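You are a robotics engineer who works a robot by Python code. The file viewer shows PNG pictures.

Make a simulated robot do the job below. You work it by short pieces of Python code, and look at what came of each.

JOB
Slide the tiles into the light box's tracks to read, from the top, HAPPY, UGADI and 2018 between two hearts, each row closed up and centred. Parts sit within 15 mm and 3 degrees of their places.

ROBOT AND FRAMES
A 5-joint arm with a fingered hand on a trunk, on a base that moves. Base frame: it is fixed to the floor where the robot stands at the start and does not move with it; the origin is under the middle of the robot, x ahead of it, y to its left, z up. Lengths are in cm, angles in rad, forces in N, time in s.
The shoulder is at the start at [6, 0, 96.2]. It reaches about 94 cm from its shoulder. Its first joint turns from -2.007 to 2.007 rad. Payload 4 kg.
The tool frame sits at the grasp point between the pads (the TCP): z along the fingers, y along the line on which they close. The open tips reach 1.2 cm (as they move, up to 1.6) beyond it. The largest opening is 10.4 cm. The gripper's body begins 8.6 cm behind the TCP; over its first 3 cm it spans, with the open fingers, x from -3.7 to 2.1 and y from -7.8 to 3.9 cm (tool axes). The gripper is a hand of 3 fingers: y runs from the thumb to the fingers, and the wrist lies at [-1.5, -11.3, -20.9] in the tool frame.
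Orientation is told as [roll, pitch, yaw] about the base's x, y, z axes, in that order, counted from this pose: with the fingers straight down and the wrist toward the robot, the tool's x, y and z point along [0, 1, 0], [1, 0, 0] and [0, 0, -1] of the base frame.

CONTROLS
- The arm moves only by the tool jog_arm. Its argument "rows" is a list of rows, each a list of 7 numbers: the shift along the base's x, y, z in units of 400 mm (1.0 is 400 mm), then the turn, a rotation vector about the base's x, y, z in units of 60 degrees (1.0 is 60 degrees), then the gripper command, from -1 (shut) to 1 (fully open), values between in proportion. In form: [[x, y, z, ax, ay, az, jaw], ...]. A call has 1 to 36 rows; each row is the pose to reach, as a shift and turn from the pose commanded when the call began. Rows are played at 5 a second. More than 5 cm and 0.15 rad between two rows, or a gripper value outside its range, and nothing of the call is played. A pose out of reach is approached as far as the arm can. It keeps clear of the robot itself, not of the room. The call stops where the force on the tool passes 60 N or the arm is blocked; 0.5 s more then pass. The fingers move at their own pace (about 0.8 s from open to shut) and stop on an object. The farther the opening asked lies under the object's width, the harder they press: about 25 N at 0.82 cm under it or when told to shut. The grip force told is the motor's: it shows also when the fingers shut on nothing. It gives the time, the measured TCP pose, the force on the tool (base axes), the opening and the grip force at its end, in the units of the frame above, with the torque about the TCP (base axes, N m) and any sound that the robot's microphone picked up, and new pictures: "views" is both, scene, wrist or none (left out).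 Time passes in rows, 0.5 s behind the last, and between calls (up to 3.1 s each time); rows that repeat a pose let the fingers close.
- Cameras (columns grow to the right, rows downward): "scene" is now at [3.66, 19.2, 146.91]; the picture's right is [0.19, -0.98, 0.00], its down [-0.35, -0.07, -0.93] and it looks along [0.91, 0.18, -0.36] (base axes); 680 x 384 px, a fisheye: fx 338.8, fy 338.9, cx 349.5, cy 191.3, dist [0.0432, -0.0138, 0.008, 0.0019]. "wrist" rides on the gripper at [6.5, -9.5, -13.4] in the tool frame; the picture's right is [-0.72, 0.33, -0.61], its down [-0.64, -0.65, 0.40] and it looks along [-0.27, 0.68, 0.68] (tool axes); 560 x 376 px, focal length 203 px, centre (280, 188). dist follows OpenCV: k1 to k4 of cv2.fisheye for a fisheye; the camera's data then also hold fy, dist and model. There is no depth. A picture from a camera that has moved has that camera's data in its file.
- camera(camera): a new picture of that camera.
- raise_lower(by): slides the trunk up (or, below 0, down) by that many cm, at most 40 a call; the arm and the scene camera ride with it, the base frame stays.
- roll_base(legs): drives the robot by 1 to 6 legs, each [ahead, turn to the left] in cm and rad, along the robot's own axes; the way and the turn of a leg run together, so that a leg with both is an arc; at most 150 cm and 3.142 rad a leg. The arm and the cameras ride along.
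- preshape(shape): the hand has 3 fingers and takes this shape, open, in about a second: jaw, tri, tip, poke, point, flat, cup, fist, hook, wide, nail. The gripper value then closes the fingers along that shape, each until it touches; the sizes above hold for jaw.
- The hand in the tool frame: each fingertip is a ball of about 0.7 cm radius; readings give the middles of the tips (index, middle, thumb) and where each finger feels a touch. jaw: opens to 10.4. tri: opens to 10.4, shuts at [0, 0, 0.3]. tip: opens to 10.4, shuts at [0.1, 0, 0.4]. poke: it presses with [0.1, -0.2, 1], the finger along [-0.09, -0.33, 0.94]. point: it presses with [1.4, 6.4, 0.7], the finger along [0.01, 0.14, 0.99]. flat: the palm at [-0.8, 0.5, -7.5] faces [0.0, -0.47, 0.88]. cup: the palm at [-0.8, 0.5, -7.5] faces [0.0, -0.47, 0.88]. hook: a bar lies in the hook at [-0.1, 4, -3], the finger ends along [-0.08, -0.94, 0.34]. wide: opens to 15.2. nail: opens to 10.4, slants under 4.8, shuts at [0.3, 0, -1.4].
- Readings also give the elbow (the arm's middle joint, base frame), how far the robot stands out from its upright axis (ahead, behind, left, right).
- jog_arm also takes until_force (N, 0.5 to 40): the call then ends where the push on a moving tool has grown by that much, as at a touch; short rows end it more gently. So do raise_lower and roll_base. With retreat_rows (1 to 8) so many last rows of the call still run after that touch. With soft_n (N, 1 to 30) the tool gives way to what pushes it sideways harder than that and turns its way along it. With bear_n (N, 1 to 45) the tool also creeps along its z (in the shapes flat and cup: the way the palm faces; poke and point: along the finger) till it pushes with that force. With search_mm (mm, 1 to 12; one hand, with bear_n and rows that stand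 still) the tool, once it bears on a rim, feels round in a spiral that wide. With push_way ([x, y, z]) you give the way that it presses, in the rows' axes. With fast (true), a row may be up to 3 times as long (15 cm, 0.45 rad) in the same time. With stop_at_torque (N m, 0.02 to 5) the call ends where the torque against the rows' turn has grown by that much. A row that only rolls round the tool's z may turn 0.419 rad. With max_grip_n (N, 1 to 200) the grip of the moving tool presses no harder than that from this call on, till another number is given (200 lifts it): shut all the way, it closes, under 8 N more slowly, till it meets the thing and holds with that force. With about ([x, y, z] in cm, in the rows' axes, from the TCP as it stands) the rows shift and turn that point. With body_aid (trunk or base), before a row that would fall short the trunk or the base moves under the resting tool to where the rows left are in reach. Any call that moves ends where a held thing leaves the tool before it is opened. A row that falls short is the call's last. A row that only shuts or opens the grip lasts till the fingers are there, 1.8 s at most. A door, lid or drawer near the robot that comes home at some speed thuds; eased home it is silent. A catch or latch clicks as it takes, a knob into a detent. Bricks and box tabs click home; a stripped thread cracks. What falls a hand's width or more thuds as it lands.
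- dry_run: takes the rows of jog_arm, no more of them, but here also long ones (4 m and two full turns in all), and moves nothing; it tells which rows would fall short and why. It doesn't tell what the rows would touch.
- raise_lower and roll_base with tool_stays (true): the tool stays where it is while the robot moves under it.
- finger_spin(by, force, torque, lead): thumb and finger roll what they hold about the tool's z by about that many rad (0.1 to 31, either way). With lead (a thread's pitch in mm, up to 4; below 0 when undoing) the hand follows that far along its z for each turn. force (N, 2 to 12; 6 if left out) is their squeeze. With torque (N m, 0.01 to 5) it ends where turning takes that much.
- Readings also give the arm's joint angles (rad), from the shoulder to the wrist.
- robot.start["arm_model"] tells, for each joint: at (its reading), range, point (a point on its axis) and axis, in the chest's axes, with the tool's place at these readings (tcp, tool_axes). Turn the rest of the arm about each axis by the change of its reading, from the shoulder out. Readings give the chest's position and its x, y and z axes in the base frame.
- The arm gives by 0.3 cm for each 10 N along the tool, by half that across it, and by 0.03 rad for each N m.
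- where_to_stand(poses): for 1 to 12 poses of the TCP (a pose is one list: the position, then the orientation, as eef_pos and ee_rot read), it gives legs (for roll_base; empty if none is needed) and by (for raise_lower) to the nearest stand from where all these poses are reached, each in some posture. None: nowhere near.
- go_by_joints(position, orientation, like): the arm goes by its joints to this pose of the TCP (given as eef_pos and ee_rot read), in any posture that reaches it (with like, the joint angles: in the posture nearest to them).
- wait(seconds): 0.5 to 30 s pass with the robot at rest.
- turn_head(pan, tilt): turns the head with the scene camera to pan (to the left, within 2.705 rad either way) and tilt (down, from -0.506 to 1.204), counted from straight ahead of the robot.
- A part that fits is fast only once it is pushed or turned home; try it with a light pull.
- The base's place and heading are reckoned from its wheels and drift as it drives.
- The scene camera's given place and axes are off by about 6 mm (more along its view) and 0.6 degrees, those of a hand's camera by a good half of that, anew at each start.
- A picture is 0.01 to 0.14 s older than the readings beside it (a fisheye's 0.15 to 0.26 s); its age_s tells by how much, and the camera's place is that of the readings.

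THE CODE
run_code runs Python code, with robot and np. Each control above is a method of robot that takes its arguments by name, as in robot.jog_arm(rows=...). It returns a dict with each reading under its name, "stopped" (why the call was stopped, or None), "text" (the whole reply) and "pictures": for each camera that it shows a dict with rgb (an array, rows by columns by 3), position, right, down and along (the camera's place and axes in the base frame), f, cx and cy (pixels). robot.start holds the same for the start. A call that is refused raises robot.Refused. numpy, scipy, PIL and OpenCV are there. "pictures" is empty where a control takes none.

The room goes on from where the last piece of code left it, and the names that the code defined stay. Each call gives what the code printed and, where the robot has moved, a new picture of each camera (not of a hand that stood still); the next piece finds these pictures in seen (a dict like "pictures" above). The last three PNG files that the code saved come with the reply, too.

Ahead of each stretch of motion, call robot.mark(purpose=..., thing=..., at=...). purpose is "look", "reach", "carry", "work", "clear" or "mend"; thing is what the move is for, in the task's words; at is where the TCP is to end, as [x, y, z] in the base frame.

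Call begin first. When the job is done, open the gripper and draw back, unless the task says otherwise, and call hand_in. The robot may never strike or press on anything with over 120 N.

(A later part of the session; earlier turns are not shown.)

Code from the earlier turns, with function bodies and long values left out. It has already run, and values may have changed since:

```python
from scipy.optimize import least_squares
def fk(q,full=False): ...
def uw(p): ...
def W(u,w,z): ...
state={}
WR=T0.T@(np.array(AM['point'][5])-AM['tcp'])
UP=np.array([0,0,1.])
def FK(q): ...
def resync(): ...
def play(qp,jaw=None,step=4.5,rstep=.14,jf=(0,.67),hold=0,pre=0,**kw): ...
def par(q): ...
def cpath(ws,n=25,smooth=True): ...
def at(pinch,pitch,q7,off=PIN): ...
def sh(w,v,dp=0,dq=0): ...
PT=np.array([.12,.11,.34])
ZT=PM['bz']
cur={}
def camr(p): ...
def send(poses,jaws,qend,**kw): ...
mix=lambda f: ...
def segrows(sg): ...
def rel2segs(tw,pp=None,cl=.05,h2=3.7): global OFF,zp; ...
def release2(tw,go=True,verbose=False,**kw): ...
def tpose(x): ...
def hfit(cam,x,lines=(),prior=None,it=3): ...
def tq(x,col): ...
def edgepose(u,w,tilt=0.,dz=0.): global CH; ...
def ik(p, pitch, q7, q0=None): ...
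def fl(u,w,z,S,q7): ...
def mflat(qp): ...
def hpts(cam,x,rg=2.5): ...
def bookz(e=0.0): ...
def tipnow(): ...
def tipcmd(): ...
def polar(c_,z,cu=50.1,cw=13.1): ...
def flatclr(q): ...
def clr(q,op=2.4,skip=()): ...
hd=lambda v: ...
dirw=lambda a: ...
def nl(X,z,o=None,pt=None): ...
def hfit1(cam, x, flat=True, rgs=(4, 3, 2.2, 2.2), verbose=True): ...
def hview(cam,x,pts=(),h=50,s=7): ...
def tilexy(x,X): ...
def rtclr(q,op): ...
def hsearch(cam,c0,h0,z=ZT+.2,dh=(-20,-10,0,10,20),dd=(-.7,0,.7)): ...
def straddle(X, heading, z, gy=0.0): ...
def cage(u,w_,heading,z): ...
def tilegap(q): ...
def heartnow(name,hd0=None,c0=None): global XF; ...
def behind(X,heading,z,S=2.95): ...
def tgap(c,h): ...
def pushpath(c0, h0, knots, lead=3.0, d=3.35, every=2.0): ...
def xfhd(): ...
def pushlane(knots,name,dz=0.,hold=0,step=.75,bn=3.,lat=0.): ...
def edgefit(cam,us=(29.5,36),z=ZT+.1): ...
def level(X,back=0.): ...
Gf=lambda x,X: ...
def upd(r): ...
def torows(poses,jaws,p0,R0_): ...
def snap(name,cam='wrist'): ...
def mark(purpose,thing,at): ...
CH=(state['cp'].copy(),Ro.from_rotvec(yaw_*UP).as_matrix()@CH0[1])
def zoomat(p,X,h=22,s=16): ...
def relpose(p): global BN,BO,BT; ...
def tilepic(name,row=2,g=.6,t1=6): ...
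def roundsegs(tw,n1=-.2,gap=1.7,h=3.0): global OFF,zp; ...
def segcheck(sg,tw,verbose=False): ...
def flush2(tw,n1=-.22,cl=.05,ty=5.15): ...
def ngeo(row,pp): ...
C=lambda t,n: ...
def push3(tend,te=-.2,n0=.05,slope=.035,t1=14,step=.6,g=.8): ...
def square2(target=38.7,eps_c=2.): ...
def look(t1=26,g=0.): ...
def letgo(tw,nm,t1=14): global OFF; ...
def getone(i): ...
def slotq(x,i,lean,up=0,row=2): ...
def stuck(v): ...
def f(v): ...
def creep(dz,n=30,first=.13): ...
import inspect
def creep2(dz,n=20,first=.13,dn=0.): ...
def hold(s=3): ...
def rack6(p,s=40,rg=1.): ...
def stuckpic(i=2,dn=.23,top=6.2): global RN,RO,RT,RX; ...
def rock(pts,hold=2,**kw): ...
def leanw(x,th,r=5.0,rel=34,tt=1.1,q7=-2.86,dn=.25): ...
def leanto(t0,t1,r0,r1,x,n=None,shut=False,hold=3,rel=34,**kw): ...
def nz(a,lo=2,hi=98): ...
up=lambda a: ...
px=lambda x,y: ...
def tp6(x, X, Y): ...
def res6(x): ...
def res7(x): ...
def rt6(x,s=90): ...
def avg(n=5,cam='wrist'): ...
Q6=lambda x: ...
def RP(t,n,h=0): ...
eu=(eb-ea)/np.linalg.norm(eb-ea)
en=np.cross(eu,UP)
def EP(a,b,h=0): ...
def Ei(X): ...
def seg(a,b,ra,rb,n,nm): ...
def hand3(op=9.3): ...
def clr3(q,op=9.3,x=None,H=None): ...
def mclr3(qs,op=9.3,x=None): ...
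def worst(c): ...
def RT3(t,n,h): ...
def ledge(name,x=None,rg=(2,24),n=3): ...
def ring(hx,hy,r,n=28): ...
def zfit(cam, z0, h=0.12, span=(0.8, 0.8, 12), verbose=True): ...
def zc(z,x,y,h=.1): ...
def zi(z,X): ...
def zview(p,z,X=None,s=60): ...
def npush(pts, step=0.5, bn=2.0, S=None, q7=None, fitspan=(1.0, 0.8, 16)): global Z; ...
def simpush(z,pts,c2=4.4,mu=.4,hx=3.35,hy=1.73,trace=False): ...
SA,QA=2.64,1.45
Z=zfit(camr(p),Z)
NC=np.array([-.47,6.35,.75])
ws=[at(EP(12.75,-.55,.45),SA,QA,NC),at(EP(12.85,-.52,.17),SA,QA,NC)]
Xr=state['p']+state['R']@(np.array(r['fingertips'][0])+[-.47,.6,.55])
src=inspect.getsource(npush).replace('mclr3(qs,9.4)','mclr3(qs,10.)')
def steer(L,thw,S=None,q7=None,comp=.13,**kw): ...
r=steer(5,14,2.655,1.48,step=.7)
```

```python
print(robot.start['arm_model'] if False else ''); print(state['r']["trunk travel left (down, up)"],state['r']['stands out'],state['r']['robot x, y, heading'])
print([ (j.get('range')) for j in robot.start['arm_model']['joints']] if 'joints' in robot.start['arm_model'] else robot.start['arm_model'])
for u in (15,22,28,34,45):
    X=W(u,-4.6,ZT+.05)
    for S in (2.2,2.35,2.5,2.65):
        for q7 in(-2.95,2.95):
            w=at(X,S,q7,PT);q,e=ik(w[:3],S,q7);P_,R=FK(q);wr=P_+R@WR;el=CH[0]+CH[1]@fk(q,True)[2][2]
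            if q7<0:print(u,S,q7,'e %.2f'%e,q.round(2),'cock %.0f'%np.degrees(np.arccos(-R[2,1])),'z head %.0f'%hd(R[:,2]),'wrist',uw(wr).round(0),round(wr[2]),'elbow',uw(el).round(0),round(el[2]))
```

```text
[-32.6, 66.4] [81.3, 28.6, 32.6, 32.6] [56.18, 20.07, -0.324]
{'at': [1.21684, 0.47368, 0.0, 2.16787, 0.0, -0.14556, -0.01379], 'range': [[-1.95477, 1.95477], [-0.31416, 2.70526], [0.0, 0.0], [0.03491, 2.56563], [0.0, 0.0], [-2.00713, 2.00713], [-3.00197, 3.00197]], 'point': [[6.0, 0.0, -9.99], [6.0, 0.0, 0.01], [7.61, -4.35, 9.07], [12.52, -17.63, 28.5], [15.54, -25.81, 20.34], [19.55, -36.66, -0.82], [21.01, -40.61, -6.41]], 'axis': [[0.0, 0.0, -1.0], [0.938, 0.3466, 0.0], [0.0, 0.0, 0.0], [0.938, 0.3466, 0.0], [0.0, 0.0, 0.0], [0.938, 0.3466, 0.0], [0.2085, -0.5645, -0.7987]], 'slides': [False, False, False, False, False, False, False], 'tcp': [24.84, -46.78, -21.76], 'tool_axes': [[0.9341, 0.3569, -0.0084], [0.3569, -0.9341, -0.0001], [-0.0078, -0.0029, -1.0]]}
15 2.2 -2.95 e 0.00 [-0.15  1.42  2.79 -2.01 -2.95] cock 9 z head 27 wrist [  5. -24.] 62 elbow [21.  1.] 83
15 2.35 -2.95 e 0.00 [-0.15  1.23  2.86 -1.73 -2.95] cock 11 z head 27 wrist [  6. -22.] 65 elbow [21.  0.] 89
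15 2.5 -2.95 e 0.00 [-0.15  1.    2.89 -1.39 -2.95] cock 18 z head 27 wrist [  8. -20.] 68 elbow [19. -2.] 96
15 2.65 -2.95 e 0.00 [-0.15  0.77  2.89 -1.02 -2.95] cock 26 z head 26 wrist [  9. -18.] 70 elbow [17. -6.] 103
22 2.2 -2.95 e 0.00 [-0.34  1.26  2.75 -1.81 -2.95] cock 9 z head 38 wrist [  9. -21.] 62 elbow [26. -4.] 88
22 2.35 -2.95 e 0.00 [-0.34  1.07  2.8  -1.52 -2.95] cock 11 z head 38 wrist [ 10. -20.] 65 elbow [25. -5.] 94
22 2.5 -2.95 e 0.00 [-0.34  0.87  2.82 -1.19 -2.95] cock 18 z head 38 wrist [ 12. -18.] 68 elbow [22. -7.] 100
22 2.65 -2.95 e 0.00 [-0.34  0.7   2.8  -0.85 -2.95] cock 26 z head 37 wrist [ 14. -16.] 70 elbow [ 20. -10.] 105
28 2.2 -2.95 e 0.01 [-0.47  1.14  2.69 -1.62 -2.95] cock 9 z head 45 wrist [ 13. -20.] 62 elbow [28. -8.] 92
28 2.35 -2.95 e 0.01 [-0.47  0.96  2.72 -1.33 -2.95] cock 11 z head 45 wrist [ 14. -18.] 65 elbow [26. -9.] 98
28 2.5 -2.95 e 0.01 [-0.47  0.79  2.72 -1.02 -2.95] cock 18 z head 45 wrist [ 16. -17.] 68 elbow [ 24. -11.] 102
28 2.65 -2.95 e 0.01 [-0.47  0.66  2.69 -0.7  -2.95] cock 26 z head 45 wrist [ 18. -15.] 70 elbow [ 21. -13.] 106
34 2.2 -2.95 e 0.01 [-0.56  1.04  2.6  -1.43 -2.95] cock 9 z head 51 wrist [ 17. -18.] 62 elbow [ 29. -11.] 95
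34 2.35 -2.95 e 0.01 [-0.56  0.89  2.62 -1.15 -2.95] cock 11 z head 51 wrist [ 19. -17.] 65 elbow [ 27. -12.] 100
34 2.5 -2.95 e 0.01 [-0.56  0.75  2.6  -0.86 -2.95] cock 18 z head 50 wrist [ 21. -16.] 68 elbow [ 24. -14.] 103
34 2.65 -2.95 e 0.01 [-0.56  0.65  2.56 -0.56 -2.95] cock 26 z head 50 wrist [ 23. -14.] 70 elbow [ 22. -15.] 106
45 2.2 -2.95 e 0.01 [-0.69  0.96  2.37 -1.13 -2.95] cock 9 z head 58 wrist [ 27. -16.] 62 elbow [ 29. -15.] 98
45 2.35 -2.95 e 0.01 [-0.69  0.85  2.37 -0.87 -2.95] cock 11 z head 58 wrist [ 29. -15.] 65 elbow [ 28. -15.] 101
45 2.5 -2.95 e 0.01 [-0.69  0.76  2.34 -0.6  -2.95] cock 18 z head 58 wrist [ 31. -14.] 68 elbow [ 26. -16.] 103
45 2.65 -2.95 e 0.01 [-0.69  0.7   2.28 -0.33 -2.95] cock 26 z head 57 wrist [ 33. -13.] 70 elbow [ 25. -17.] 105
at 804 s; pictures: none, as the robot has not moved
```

```python
r=steer(5.5,22,2.68,1.4,step=.8,comp=.05)
```

```text
plan [22.2 -2.3] [24.94 -2.07] [27.38 -3.34] [30.36 -4.92] 22
{'wall': (3.1, 'i1'), 'garl': (2.8, 'body'), 'rack': (1.3, 'm1'), 'tiles': (1.1, 'body'), 'table': (1.0, 'i1'), 'box': (14.0, 't1'), 'plate': (8.8, 't1'), 'idol': (14.3, 't1'), 'coco': (18.5, 'p3')}
9 rows t 806.7 | err [-0.04 -0.26 -0.12] [-5. -0.  5.] F [-0.7, -0.6, 3.1] T [-0.17, 0.01, -0.03] op 10.38 grip 0.0 chest 81.25 ['touch: [[-0.49, 6.5, 0.64], -, -]']
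[-0.05, 5.85, 0.22] [[-0.49, 6.5, 0.64], None, None]
expected [30.44 -4.92] 21
0 at a 30.03 b -4.94 theta 27.8 score 0.49
nail [27.36 -3.24 -0.02] in tile [-3.15  0.25 -0.02]
at 807 s; pictures: scene, wrist, a.png
```

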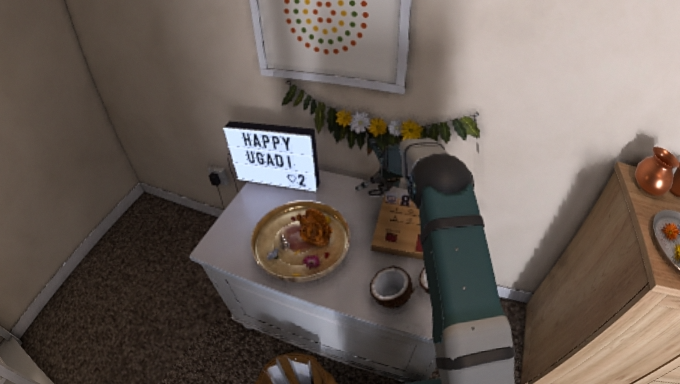

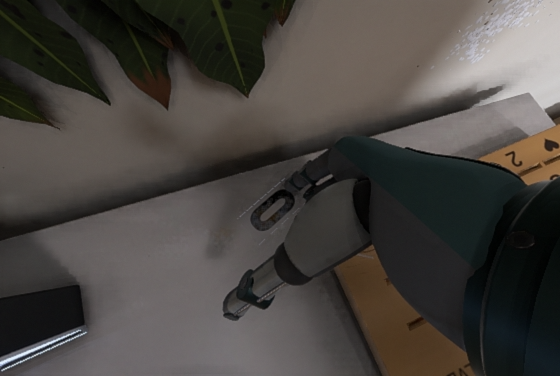

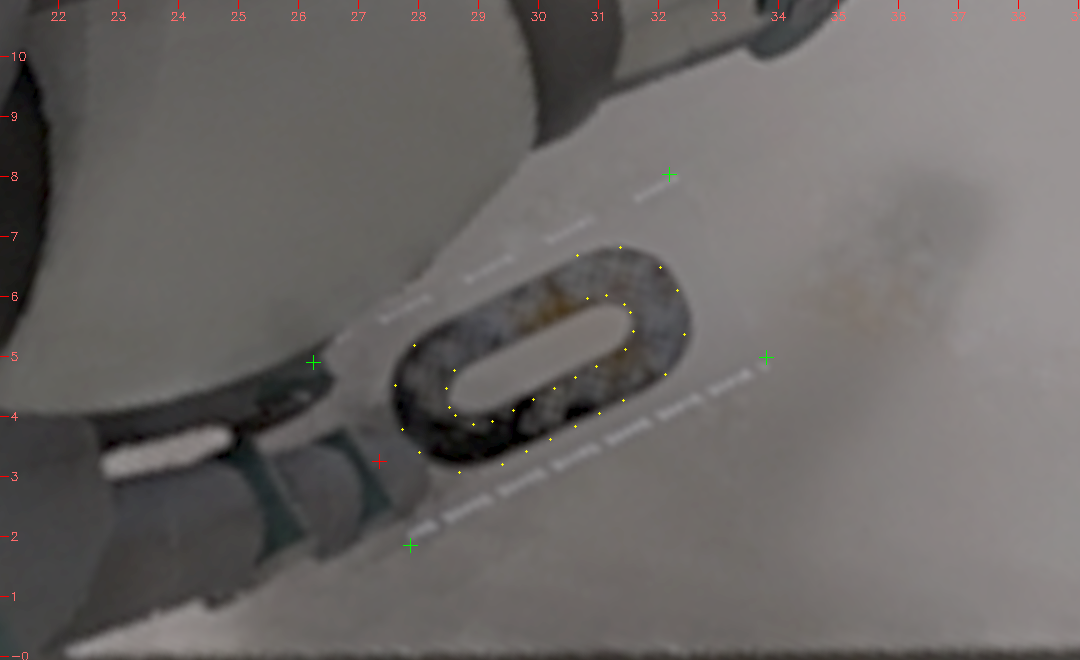

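```python
def carve(z,r,al,until,c2=4.4,every=1.2,maxs=30):
    # pusher stuck at tile point r, moving along tile direction al (deg from +x toward +y); returns nail way and tile states
    z=np.array(z,float);r=np.array(r,float);out=[];s=0;J=np.array([-r[1],r[0]]);K=np.eye(2)+np.outer(J,J)/c2
    while True:
        a=np.radians(al(z) if callable(al) else al);f=np.linalg.solve(K,.02*np.array([np.cos(a),np.sin(a)]));c,s_=np.cos(z[2]),np.sin(z[2]);Rm=np.array([[c,s_],[-s_,c]])
        z[:2]+=Rm@f;z[2]-=J@f/c2;s+=.02;end=until(z,s) or s>maxs
        if end or abs(s/every-round(s/every))<.008:
            c,s_=np.cos(z[2]),np.sin(z[2]);P=z[:2]+np.array([[c,s_],[-s_,c]])@r
            if end and out and np.linalg.norm(P-out[-1][0])<.4*every:out.pop()
            out.append((P,z.copy()))
        if end:return out
def bestpose(P,d,Sg=np.arange(2.6,2.96,.05),Qg=np.arange(-.9,1.6,.1),show=2):
    res=[];H=hand3(10.2);dv=np.cos(np.radians(d))*eu-np.sin(np.radians(d))*en
    for S in Sg:
        for q7 in Qg:
            w=at(EP(*P,.1),S,q7,NC);q,e=ik(w[:3],S,q7)
            if e>.05 or q[2]<.4 or q[2]>2.5:continue
            R=FK(q)[1];hx=np.cross(R[:,0],UP);hx/=np.linalg.norm(hx);rel=np.degrees(np.arctan2(np.cross(-hx,dv)[2],-hx@dv))
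            res.append((worst({k:v for k,v in clr3(q,10.2,None,H).items() if k!='table'}),round(S,2),round(q7,1),round(rel),round(R[2,0],2),round(R[2,1],2)))
    return res
z1=np.array([34.,-8.,np.radians(35)])
ph2=carve(z1,(-2.6,1.73),-90,lambda z,s:z[2]<np.radians(-55),every=2)
for P,z in ph2:print(P.round(1),z[:2].round(1),round(np.degrees(z[2])))
for P,d in (((31.3,-6),35),(ph2[0][0],110),(ph2[1][0],85),(ph2[-2][0],55),(ph2[-1][0],35)):
    rs=bestpose(P,d);print(np.round(P,1),d,[(r[0],float(r[1]),float(r[2]),r[3],float(r[4]),float(r[5])) for r in rs if abs(r[2]-1.1)<.11 and r[1] in(2.7,2.8)])
```

```text
[32.  -6.9] [34.1 -9.2] 14
[31.9 -8.9] [ 34.7 -10.3] -7
[ 32.5 -10.8] [ 35.6 -11.1] -28
[ 34.2 -12.7] [ 37.1 -11.5] -55
[31.3 -6. ] 35 [((1.6, 'tiles', 'body'), 2.7, 1.0, -28, 0.36, -0.36), ((1.5, 'tiles', 'body'), 2.7, 1.1, -23, 0.38, -0.39), ((1.2, 'tiles', 'body'), 2.7, 1.2, -17, 0.4, -0.42), ((2.6, 'tiles', 'body'), 2.8, 1.0, -27, 0.28, -0.42), ((2.4, 'tiles', 'body'), 2.8, 1.1, -22, 0.3, -0.45), ((2.2, 'tiles', 'body'), 2.8, 1.2, -16, 0.31, -0.47)]
[32.  -6.9] 110 [((1.6, 'tiles', 'body'), 2.7, 1.0, 46, 0.36, -0.36), ((1.2, 'tiles', 'body'), 2.7, 1.1, 52, 0.38, -0.39), ((0.8, 'tiles', 'body'), 2.7, 1.2, 58, 0.4, -0.42), ((2.6, 'tiles', 'body'), 2.8, 1.0, 47, 0.28, -0.42), ((2.2, 'tiles', 'body'), 2.8, 1.1, 53, 0.3, -0.45), ((1.8, 'tiles', 'body'), 2.8, 1.2, 58, 0.31, -0.47)]
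[31.9 -8.9] 85 [((0.9, 'tiles', 'body'), 2.7, 1.0, 20, 0.36, -0.36), ((0.7, 'tiles', 'body'), 2.7, 1.1, 26, 0.38, -0.39), ((0.5, 'tiles', 'body'), 2.7, 1.2, 32, 0.4, -0.42), ((1.6, 'tiles', 'body'), 2.8, 1.0, 21, 0.28, -0.42), ((1.3, 'tiles', 'body'), 2.8, 1.1, 27, 0.3, -0.45), ((1.1, 'tiles', 'body'), 2.8, 1.2, 33, 0.31, -0.47)]
[ 32.5 -10.8] 55 [((0.2, 'plate', 't1'), 2.7, 1.0, -11, 0.36, -0.36), ((0.6, 'plate', 't1'), 2.7, 1.1, -5, 0.38, -0.39), ((0.9, 'plate', 't1'), 2.7, 1.2, 1, 0.4, -0.42), ((0.9, 'plate', 't1'), 2.8, 1.0, -10, 0.28, -0.42), ((1.2, 'plate', 't1'), 2.8, 1.1, -4, 0.3, -0.45), ((1.5, 'plate', 't1'), 2.8, 1.2, 2, 0.31, -0.47)]
[ 34.2 -12.7] 35 [((0.2, 'plate', 't1'), 2.7, 1.0, -33, 0.36, -0.36), ((0.6, 'plate', 't1'), 2.7, 1.1, -27, 0.38, -0.39), ((0.9, 'plate', 't1'), 2.7, 1.2, -21, 0.4, -0.42), ((0.9, 'plate', 't1'), 2.8, 1.0, -32, 0.28, -0.42), ((1.2, 'plate', 't1'), 2.8, 1.1, -26, 0.3, -0.45), ((1.5, 'plate', 't1'), 2.8, 1.2, -20, 0.31, -0.47)]
at 807 s; pictures: none, as the robot has not moved
```

```python
r=steer(4.2,30,2.79,1.2,step=.8,comp=.05)
```

```text
plan [27.36 -3.24] [29.2  -4.26] [30.93 -5.44] [33.54 -7.24] 30
{'wall': (4.4, 'i1'), 'garl': (3.1, 'body'), 'rack': (1.3, 'm1'), 'tiles': (1.4, 'body'), 'table': (1.0, 'i1'), 'box': (11.0, 'cam'), 'plate': (5.1, 't1'), 'idol': (11.3, 't1'), 'coco': (20.2, 'fore')}
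7 rows t 808.7 | err [ 0.05 -0.31 -0.06] [-3. -3.  5.] F [-0.2, -0.5, 3.1] T [-0.16, -0.02, 0.0] op 10.02 grip 0.0 chest 81.25 ['touch: [[-0.37, 6.22, 0.63], -, -]']
[-0.03, 5.59, 0.31] [[-0.37, 6.22, 0.63], None, None]
expected [33.6  -7.27] 30
0 at a 33.50 b -7.74 theta 37.6 score 0.46
nail [31.1  -5.49  0.09] in tile [-3.28  0.32  0.09]
at 809 s; pictures: scene, wrist, a.png
```

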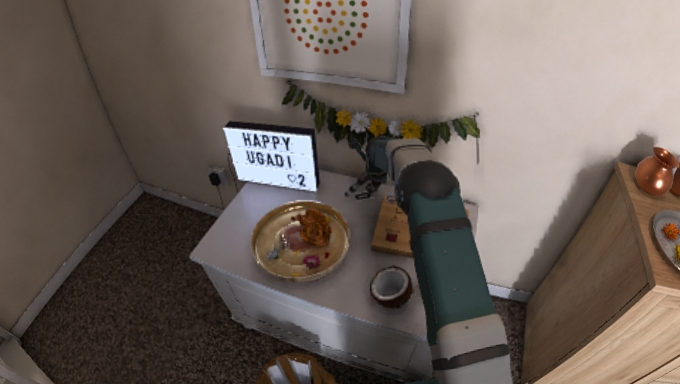

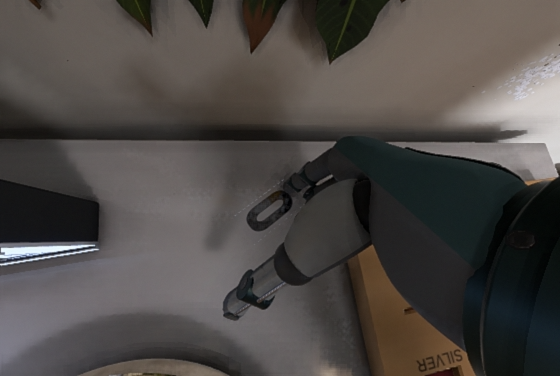

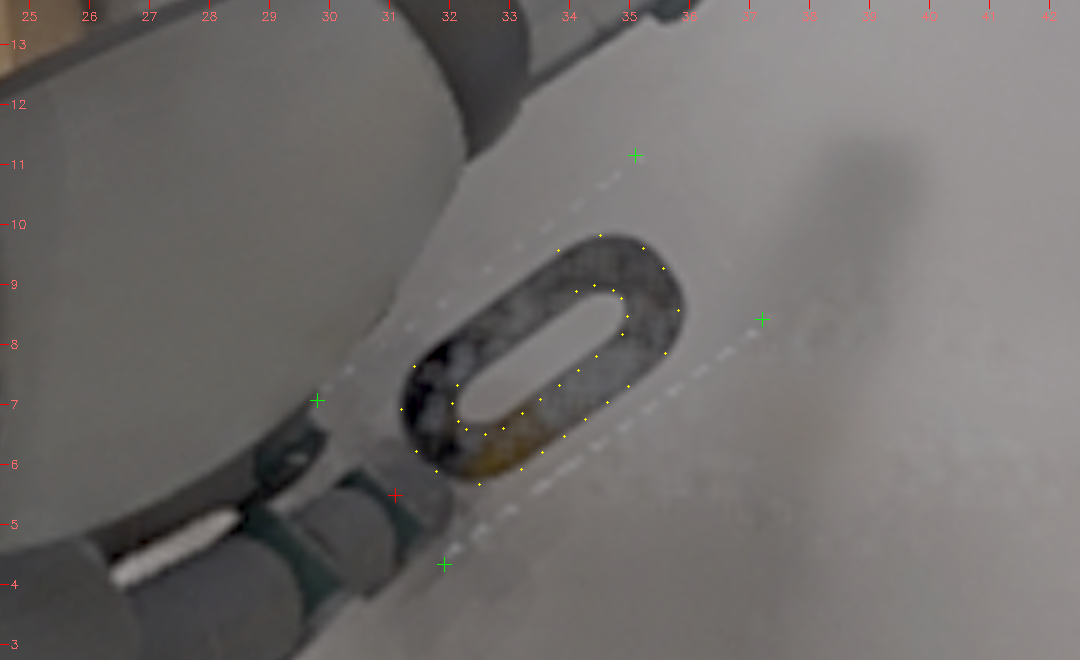

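```python
tl=lambda z,x,y:tuple(Ei(zc(z,x,y))[:2])
ph2=carve(Z,(-2.3,1.73),-90,lambda z,s:z[2]<np.radians(-15),every=1.3)
pts=[tl(Z,-4.1,.9)+(2.79,1.18),tl(Z,-4.,2.4)+(2.79,1.14),tl(Z,-3.,2.7)+(2.79,1.1),tl(Z,-2.3,2.1)+(2.79,1.08)]+[tuple(P)+(2.8,1.08) for P,z in ph2]
print(np.round(pts,1))
r=npush(pts,step=.8,fitspan=(1.,1.,20))
```

```text
[[30.8 -4.5  2.8  1.2]
 [31.8 -3.4  2.8  1.1]
 [32.8 -3.8  2.8  1.1]
 [33.  -4.7  2.8  1.1]
 [32.1 -6.1  2.8  1.1]
 [31.7 -7.3  2.8  1.1]
 [31.6 -8.6  2.8  1.1]
 [31.8 -9.8  2.8  1.1]]
{'wall': (3.7, 'body'), 'garl': (1.9, 'body'), 'rack': (2.8, 'm1'), 'tiles': (1.3, 'body'), 'table': (1.0, 'i1'), 'box': (9.1, 'cam'), 'plate': (1.5, 't1'), 'idol': (6.4, 't1'), 'coco': (19.3, 'body')}
16 rows t 812.3 | err [-0.05 -0.22 -0.15] [-4. -7.  3.] F [0.3, -0.5, 2.8] T [-0.18, -0.04, -0.01] op 9.67 grip 0.1 chest 81.25 ['touch: [[-0.62, 6.45, 0.57], -, -]']
[-0.05, 5.84, 0.17] [[-0.62, 6.45, 0.57], None, None]
expected [ 34.2 -10.8] -18
0 at a 33.21 b -11.83 theta -9.8 score 0.15
nail [31.56 -9.63  0.  ] in tile [-1.25  2.45  0.  ]
at 813 s; pictures: scene, wrist, a.png
```

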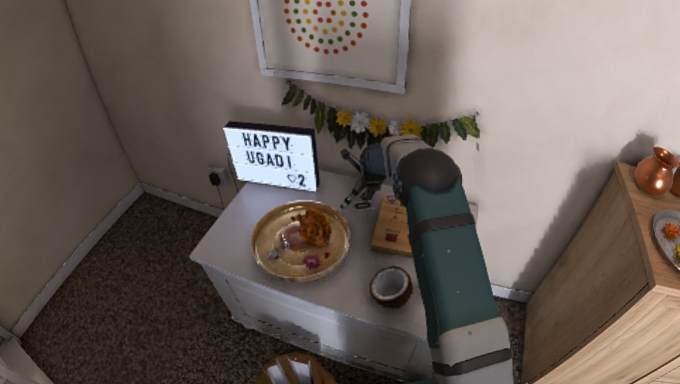

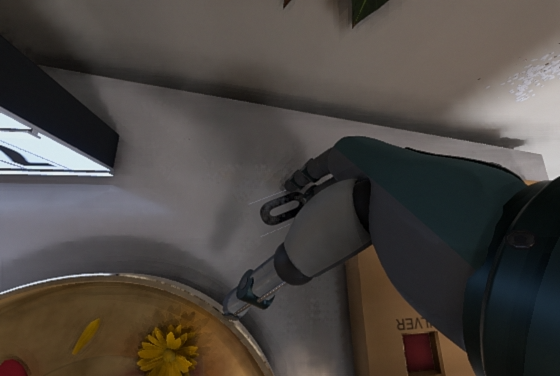

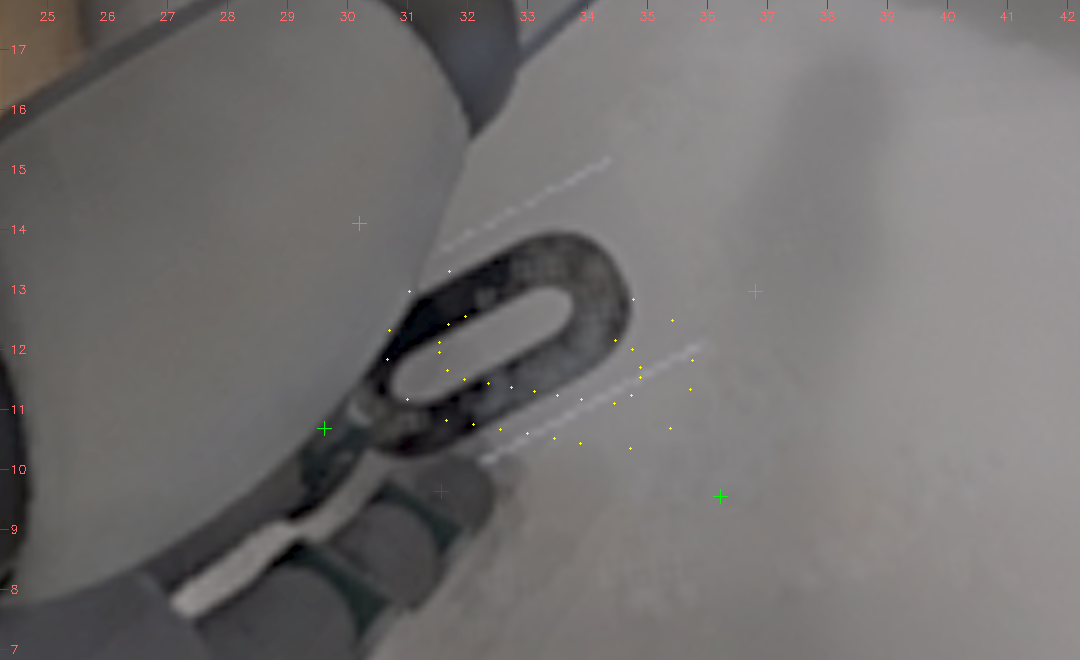

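```python
Zp=np.array([33.5,-7.74,np.radians(37.6)]);Z=zfit(camr(cur['np']),[32.3,-12.1,np.radians(29)],span=(.5,.5,8))
Xr=Ei(state['p']+state['R']@(np.array(state['r']['fingertips'][0])+[-.47,.6,.55]));print(zi(Z,EP(*Xr)))
for c2 in(4.4,8,14.2,20):
    for mu in(.2,.4,.8):
        z=simpush(Zp,[(31.1,-5.49)]+[np.array(v[:2])+[-.15,.15] for v in pts],c2=c2,mu=mu);print(c2,mu,z[:2].round(2),round(np.degrees(z[2])))
zview(cur['np'],Z,EP(*Xr))
```

```text
0 at a 32.22 b -12.12 theta 28.3 score 0.47
[-1.76  1.88  0.  ]
4.4 0.2 [ 33.86 -10.55] -23
4.4 0.4 [ 34.19 -10.56] -19
4.4 0.8 [ 34.52 -10.62] -16
8 0.2 [ 33.35 -11.22] -5
8 0.4 [ 33.84 -11.26] -3
8 0.8 [ 34.17 -11.32] -1
14.2 0.2 [ 32.79 -11.59] 10
14.2 0.4 [ 33.33 -11.72] 11
14.2 0.8 [ 33.73 -11.85] 12
20 0.2 [ 32.5 -11.7] 17
20 0.4 [ 33.03 -11.88] 17
20 0.8 [ 33.47 -12.07] 18
at 813 s; pictures: a.png
```

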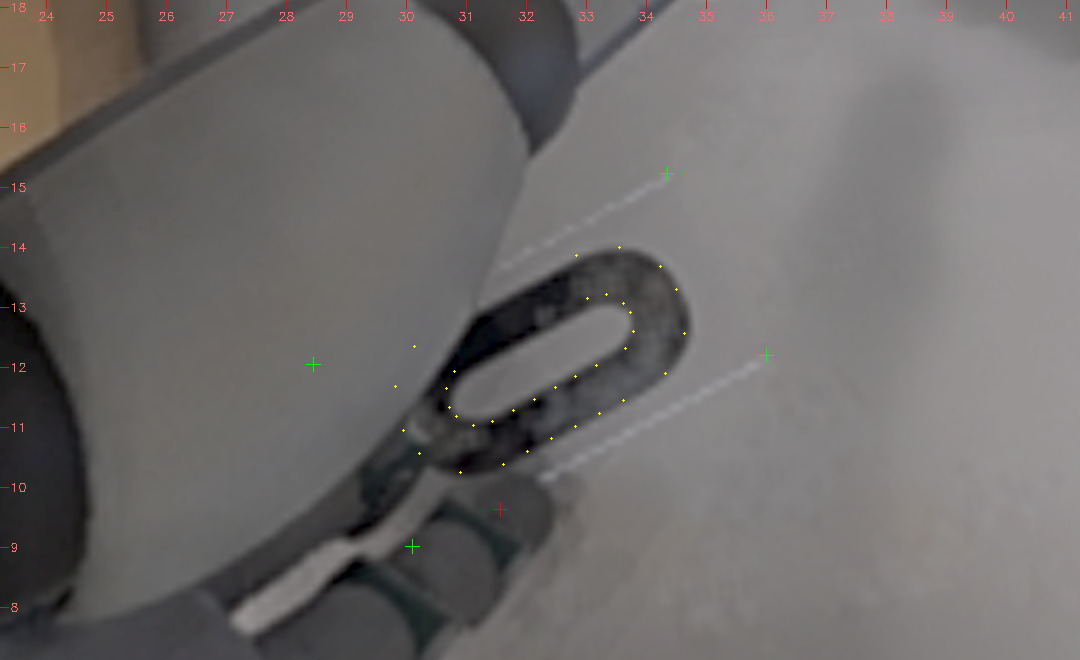

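```python
NM2=np.array([0,6.4,.78])
def flatpose(X,heading,yz=-.43,w0=None):
    def f(v):
        w=at(X,v[0],v[1],NM2);R=FK(ik(w[:3],v[0],v[1])[0])[1];return [np.radians(hd(np.cross(R[:,0],UP))-heading),R[2,1]-yz]
    v=least_squares(f,[2.9,0.] if w0 is None else w0).x;return at(X,v[0],v[1],NM2)
H0=hd(en)
def nailmid():return state['p']+state['R']@(np.array(state['r']['fingertips'][0])+[0,.6,.55])
wL=flatpose(zc(Z,-2.5,2.5,.25),np.degrees(Z[2])+H0);print(wL,ik(wL[:3],*wL[3:]))
resync();w=par(state['qc'])
ws=[sh(w,.9*UP+.3*en),np.r_[flatpose(zc(Z,-2.3,2.7,1.4),np.degrees(Z[2])+H0-22)],sh(wL,.5*UP),wL]
qs=cpath(ws);c_=mclr3(qs,10.2);print(c_)
ph2=carve(Z,(-2.5,1.73),-95,lambda z,s:z[2]<np.radians(-55),c2=7,every=2)
for P,z in ph2:
    ww=flatpose(EP(*P,.3),np.degrees(z[2])+H0);q,e=ik(ww[:3],*ww[3:]);print(P.round(1),z[:2].round(1),round(np.degrees(z[2])),ww[3:].round(2),q[2].round(2),worst({k:v for k,v in clr3(q,10.2).items() if k!='table'}))
```

```text
[125.58  -0.8   54.49   2.94  -0.01] (array([-0.03,  1.16,  0.89,  0.89, -0.01]), np.float64(0.008676244710919762))
{'wall': (6.8, 'body'), 'garl': (2.9, 'body'), 'rack': (2.4, 't1'), 'tiles': (1.1, 'body'), 'table': (0.9, 'i1'), 'box': (11.5, 'cam'), 'plate': (1.5, 't1'), 'idol': (6.4, 't1'), 'coco': (17.3, 't1')}
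[ 30.  -11.2] [ 32.2 -13.4] 10 [2.93 0.33] 1.14 (1.7, 'tiles', 'm1')
[ 29.8 -13.2] [ 32.6 -14.5] -9 [2.89 0.68] 1.33 (1.9, 'plate', 't1')
[ 30.3 -15.2] [ 33.3 -15.5] -28 [2.79 1.05] 1.53 (1.1, 'plate', 't1')
[ 31.3 -16.8] [ 34.3 -16.2] -46 [2.55 1.41] 1.79 (-0.9, 'idol', 't1')
[ 32.  -17.5] [ 34.9 -16.5] -55 [2.38 1.56] 1.91 (-1.0, 'idol', 't1')
at 813 s; pictures: none, as the robot has not moved
```

```python
r=play(qs,step=1.2);print(r['fingertips'][0],r.get('touch'));print('nail',zi(Z,nailmid()))
def fpush(pts,zexp,step=.7,bn=2.5,fitspan=(1.,1.,20),minc=.5,hold=0):
    # pts: (a,b,heading[,yz]) of the nail's middle
    global Z
    P_,R=FK(state['qc']);Xc=P_+R@NM2;eo=(nailmid()-Xc)*[1,1,0]*.6;h=Ei(Xc)[2]-abs(R[2,0])*.47;ws=[];v0=par(state['qc'])[3:]
    for v in pts:
        X=EP(v[0],v[1],h)-eo;w=flatpose(X,*v[2:],w0=v0);v0=w[3:];ws.append(sh(w,abs(FK(ik(w[:3],*w[3:])[0])[1][2,0])*.47*UP))
    qs=cpath(ws);c_=mclr3(qs,10.);print(c_,'elbow',min(q[2] for q in qs).round(2),max(q[2] for q in qs).round(2));assert worst({k:v for k,v in c_.items() if k!='table'})[0]>minc
    r=play(qs,step=step,bear_n=bn,push_way=[0,0,-1],pre=hold);print(r['fingertips'][0],r.get('touch'))
    p=avg(3);cur['np']=p;X=nailmid();print('expected',np.round(zexp[:2],2),'%.0f'%np.degrees(zexp[2]))
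    Z=zfit(camr(p),zexp,span=fitspan);print('uw',uw(zc(Z,0,0)).round(1),'nail',Ei(X).round(2),'in tile',zi(Z,X).round(2));zview(p,Z,X);return r
ph2=carve(Z,(-2.45,1.78),-95,lambda z,s:z[2]<np.radians(-12),c2=7,every=1.1)
r=fpush([tl(Z,-2.45,1.9)+(np.degrees(Z[2])+H0,)]+[(*P,np.degrees(z[2])+H0) for P,z in ph2],ph2[-1][1],step=.6,hold=2)
```

```text
12 rows t 816.9 | err [ 0.1  -0.07 -0.1 ] [2. 5. 4.] F [-0.3, -0.4, -0.3] T [0.0, 0.01, 0.02] op 10.38 grip 0.1 chest 81.25 []
[-0.01, 5.82, 0.2] None
nail [-2.53  2.64  0.14]
{'wall': (6.8, 'body'), 'garl': (3.4, 'body'), 'rack': (2.1, 'm1'), 'tiles': (1.5, 'm1'), 'table': (1.0, 'i1'), 'box': (15.1, 'body'), 'plate': (1.5, 't1'), 'idol': (3.9, 't1'), 'coco': (15.1, 't1')} elbow 0.89 1.36
15 rows t 820.4 | err [ 0.04 -0.01 -0.19] [ 4.  4. -1.] F [-0.3, -0.4, 4.5] T [-0.23, -0.13, -0.01] op 10.39 grip 0.0 chest 81.25 ['touch: [[-0.54, 6.5, 0.59], -, -]']
[-0.01, 5.82, 0.2] [[-0.54, 6.5, 0.59], None, None]
expected [ 32.69 -14.82] -12
0 at a 32.34 b -15.68 theta -6.5 score 0.48
uw [37.6 29.6] nail [ 29.9  -13.62   0.13] in tile [-2.19  2.32  0.13]
at 820 s; pictures: scene, wrist, a.png
```

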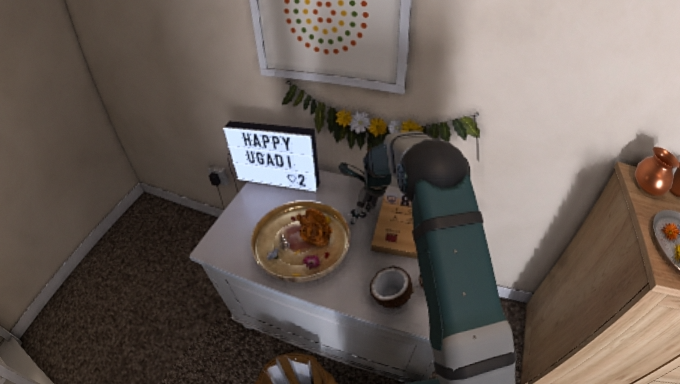

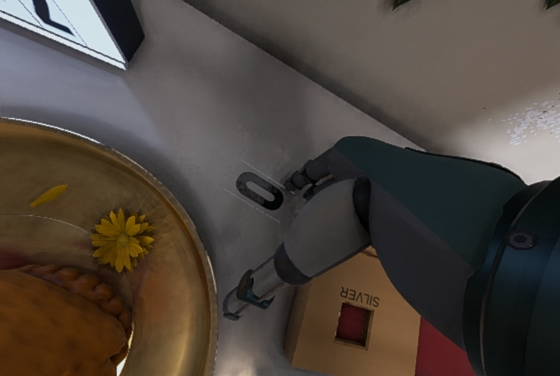

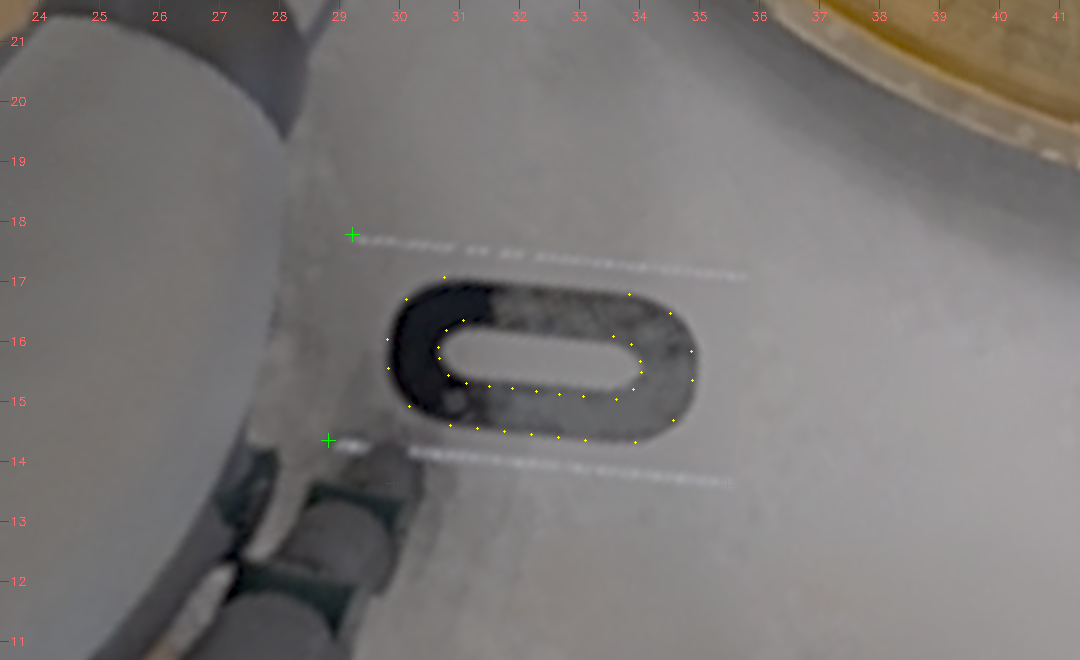

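```python
ph2=carve(Z,(-2.65,2.),-108,lambda z,s:z[2]<np.radians(-45),c2=11,every=1.1)
pts=[tl(Z,-2.65,2.2)+(np.degrees(Z[2])+H0,)]+[(*P,max(np.degrees(z[2])+H0,-27),-.43-.05*k/len(ph2)) for k,(P,z) in enumerate(ph2)]
print(np.round(ph2[-1][1],1))
r=fpush(pts,ph2[-1][1],step=.6,bn=2.)
```

```text
[ 33.4 -18.1  -0.8]
{'wall': (12.8, 'body'), 'garl': (8.8, 'body'), 'rack': (1.9, 'm1'), 'tiles': (2.1, 'm1'), 'table': (1.1, 'i1'), 'box': (15.4, 'cam'), 'plate': (1.2, 't1'), 'idol': (1.0, 't1'), 'coco': (12.8, 'body')} elbow 1.35 1.59
13 rows t 823.3 | err [-0.05 -0.08 -0.26] [-1.  1. -0.] F [0.8, -1.4, 1.5] T [-0.15, -0.07, -0.03] op 10.01 grip 0.1 chest 81.25 ['touch: [[-0.55, 6.32, 0.57], -, -]']
[0.05, 5.69, 0.31] [[-0.55, 6.32, 0.57], None, None]
expected [ 33.39 -18.13] -45
0 at a 33.33 b -18.92 theta -39.7 score 0.43
uw [38.6 26.3] nail [ 30.11 -18.68   0.09] in tile [-2.32  2.24  0.09]
at 823 s; pictures: scene, wrist, a.png
```

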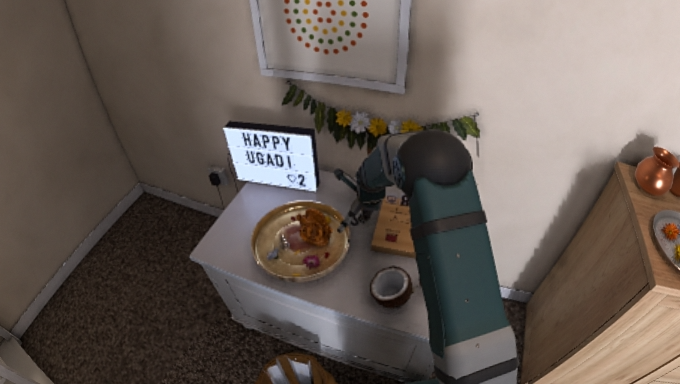

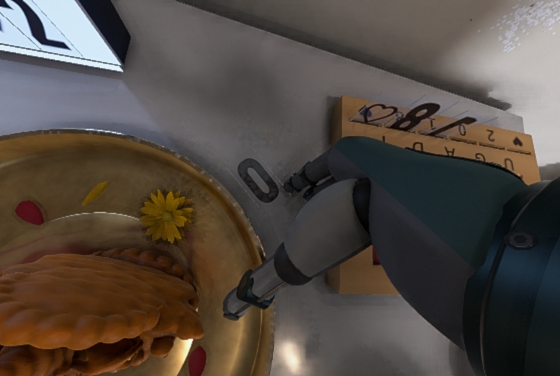

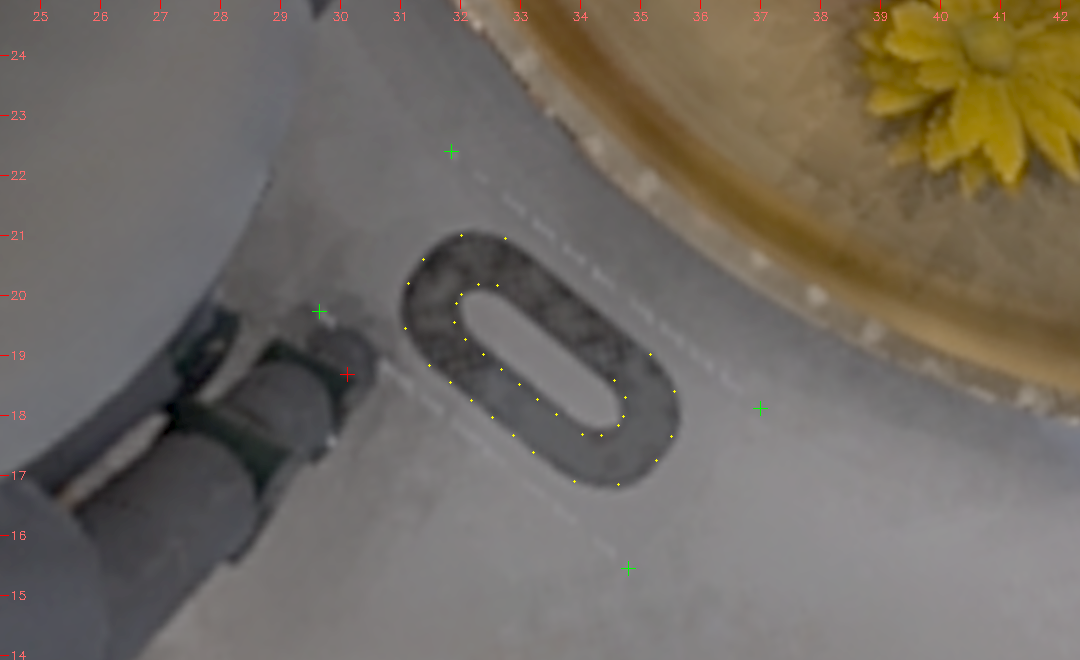

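```python
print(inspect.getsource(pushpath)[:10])
hdg=lambda z:np.degrees(z[2])+90+H0
wL=flatpose(zc(Z,4.3,.1,.3),hdg(Z));resync();w=par(state['qc'])
ws=[sh(w,1.*UP-.3*eu),flatpose(zc(Z,1.2,2.2,1.6),8),sh(flatpose(zc(Z,4.2,.6,1.1),hdg(Z)-8),0*UP),wL]
qs=cpath(ws);c_=mclr3(qs,10.2);print(c_,wL[3:])
def lane(knots,every=1.5):
    c0=uw(zc(Z,0,0));path=pushpath(c0,hdg(Z),knots,every=every,d=3.75);out=[]
    for c,h,nn in path:out.append((Ei(W(*nn,ZT))[:2],h,np.r_[Ei(W(*c,ZT))[:2],np.radians(h-90-H0)],c))
    return out
KN=[(22,30),(17,12),(12,3),(6,8),(1,28)]
for P,h,z,c in lane(KN,2.5):
    ww=flatpose(EP(*P,.3),h);q,e=ik(ww[:3],*ww[3:]);print(c.round(1),round(h),tgap(c,h).round(1),ww[3:].round(2),q[2].round(2),worst({k:v for k,v in clr3(q,10.2).items() if k!='table'}))
```

```text
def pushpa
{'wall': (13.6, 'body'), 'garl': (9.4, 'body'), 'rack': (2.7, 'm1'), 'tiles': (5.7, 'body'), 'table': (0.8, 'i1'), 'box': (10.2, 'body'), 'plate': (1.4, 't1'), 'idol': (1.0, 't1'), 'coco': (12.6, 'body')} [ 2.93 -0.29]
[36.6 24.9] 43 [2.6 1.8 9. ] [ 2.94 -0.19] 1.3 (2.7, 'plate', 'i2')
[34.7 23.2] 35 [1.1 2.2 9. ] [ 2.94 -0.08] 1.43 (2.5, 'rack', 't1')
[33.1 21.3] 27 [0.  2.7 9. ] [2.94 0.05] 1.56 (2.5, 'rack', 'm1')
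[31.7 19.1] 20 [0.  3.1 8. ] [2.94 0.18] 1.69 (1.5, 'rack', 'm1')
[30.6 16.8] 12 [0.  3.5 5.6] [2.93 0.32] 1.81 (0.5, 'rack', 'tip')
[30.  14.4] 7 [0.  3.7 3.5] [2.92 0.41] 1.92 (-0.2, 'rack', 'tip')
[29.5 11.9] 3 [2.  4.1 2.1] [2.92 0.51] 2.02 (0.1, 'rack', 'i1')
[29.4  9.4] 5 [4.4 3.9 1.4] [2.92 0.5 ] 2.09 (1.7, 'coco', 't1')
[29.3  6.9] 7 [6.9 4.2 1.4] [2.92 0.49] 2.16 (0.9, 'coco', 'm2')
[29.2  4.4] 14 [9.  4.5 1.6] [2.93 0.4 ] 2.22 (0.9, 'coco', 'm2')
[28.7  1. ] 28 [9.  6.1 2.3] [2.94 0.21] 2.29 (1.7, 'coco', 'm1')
at 823 s; pictures: none, as the robot has not moved
```

```python
r=play(qs,step=1.6);print(r['fingertips'][0],r.get('touch'));print('nail',zi(Z,nailmid()))
p=avg(3);Z=zfit(camr(p),Z);zview(p,Z,nailmid())
KN=[(24.5,30),(22,13),(18,4),(12,0),(6,8),(1,28)]
for P,h,z,c in lane(KN,2.):
    ww=flatpose(EP(*P,.3),h);q,e=ik(ww[:3],*ww[3:]);print(c.round(1),round(h),tgap(c,h).round(1),ww[3:].round(2),q[2].round(2),worst({k:v for k,v in clr3(q,10.2).items() if k!='table'}))
```

```text
14 rows t 826.5 | err [-0.1   0.19 -0.01] [ 3.  7. -1.] F [-0.3, -0.5, -0.7] T [0.0, 0.0, -0.03] op 9.75 grip 0.1 chest 81.25 []
[-0.02, 5.9, 0.14] None
nail [ 4.33 -0.09  0.29]
0 at a 33.35 b -18.97 theta -38.7 score 0.49
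[36.8 25.3] 39 [2.9 1.9 9. ] [ 2.94 -0.13] 1.27 (3.2, 'rack', 't1')
[35.2 24. ] 27 [1.9 2.  9. ] [2.94 0.07] 1.39 (3.0, 'rack', 't1')
[33.9 22.3] 15 [1.3 1.8 9. ] [2.93 0.26] 1.52 (2.5, 'rack', 'm1')
[33.2 20.4] 10 [1.1 1.6 9. ] [2.93 0.37] 1.63 (1.8, 'rack', 'm1')
[32.7 18.5] 5 [1.  1.4 8.3] [2.92 0.46] 1.73 (1.4, 'rack', 'm1')
[32.5 16.5] 3 [0.8 1.3 6.9] [2.92 0.51] 1.81 (1.3, 'rack', 'm1')
[32.3 14.5] 2 [0.8 1.4 5.8] [2.91 0.55] 1.89 (1.3, 'rack', 'm1')
[32.2 12.5] 0 [1.5 1.4 5. ] [2.91 0.59] 1.96 (1.7, 'rack', 'i1')
[32.3 10.5] 2 [3.4 1.3 4.5] [2.91 0.59] 2.02 (2.2, 'plate', 'i1')
[32.3  8.5] 5 [5.4 1.1 4.4] [2.91 0.57] 2.07 (1.8, 'plate', 'i2')
[32.3  6.5] 7 [7.3 1.3 4.4] [2.91 0.55] 2.12 (1.8, 'plate', 'i2')
[32.2  4.5] 14 [9.  1.7 4.5] [2.92 0.46] 2.16 (1.6, 'plate', 'i2')
[32.   2.4] 22 [9.  2.5 4.8] [2.93 0.35] 2.2 (1.8, 'plate', 'i2')
[31.7  1. ] 28 [9.  3.5 5. ] [2.93 0.26] 2.23 (2.3, 'plate', 'i2')
at 827 s; pictures: scene, wrist, a.png
```

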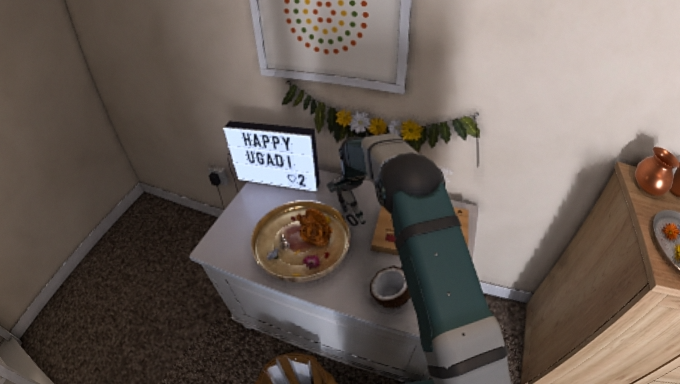

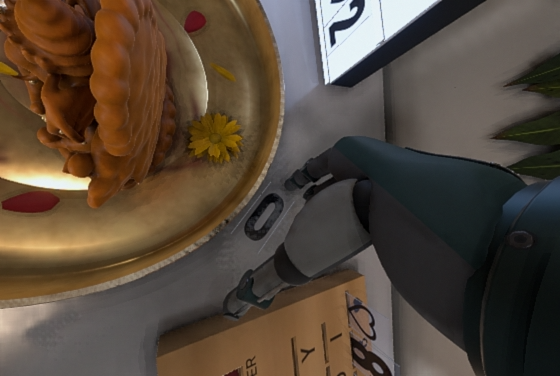

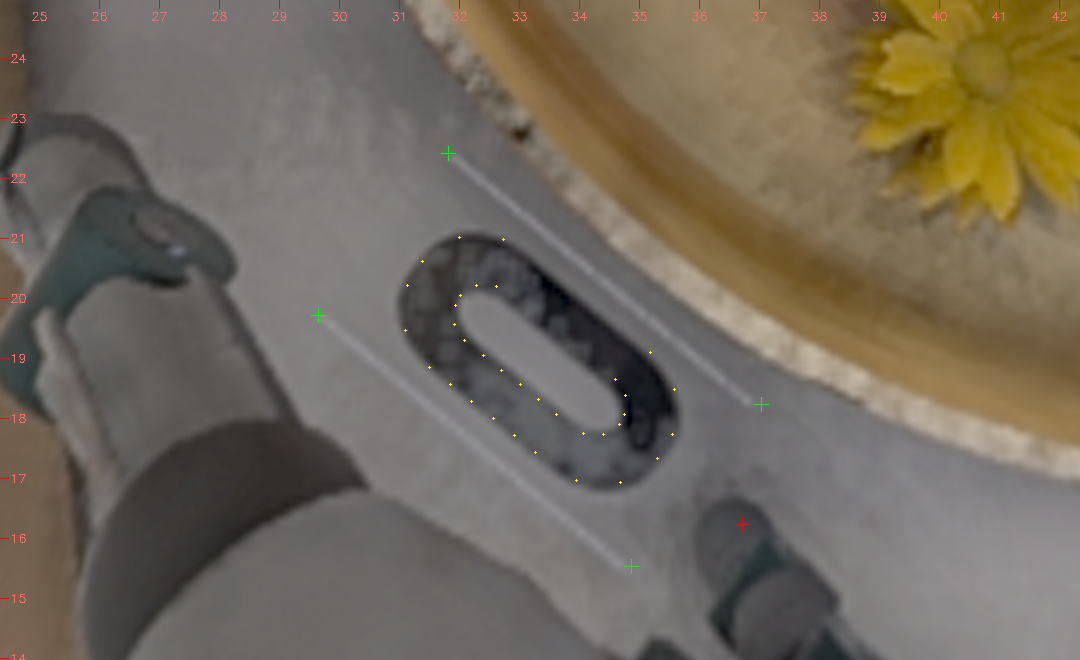

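```python
def lanepush(knots,lat=0.,first=False,**kw):
    L=lane(knots,1.3);pts=[]
    if first:pts.append(tl(Z,3.85,lat)+(hdg(Z),))
    for P,h,z,c in L:pts.append((*Ei(zc(z,3.75,lat))[:2],h))
    return fpush(pts,L[-1][2],**kw)
r=lanepush([(24.5,30),(22,13)],lat=.35,first=True,step=.75,bn=2.2,hold=2)
print('heading',hdg(Z),'gaps',tgap(uw(zc(Z,0,0)),hdg(Z)))
```

```text
{'wall': (14.3, 'body'), 'garl': (10.3, 'body'), 'rack': (1.9, 'm1'), 'tiles': (5.5, 'body'), 'table': (1.1, 'i1'), 'box': (10.2, 'body'), 'plate': (2.8, 'i2'), 'idol': (4.7, 't3'), 'coco': (8.1, 't1')} elbow 1.13 1.55
15 rows t 832.4 | err [-0.05  0.15 -0.14] [1. 2. 4.] F [0.5, 0.5, 0.6] T [-0.01, -0.06, -0.01] op 9.75 grip 0.0 chest 81.24 ['touch: [[0.3, 6.5, 0.72], -, -]']
[0.02, 5.87, 0.25] [[0.3, 6.5, 0.72], None, None]
expected [ 28.34 -23.23] -76
0 at a 28.06 b -23.40 theta -65.9 score 0.57
uw [33.4 21.8] nail [ 28.95 -19.53   0.1 ] in tile [3.9  0.77 0.1 ]
heading 23.224527259244304 gaps [0.47 2.48 9.  ]
at 833 s; pictures: scene, wrist, a.png
```

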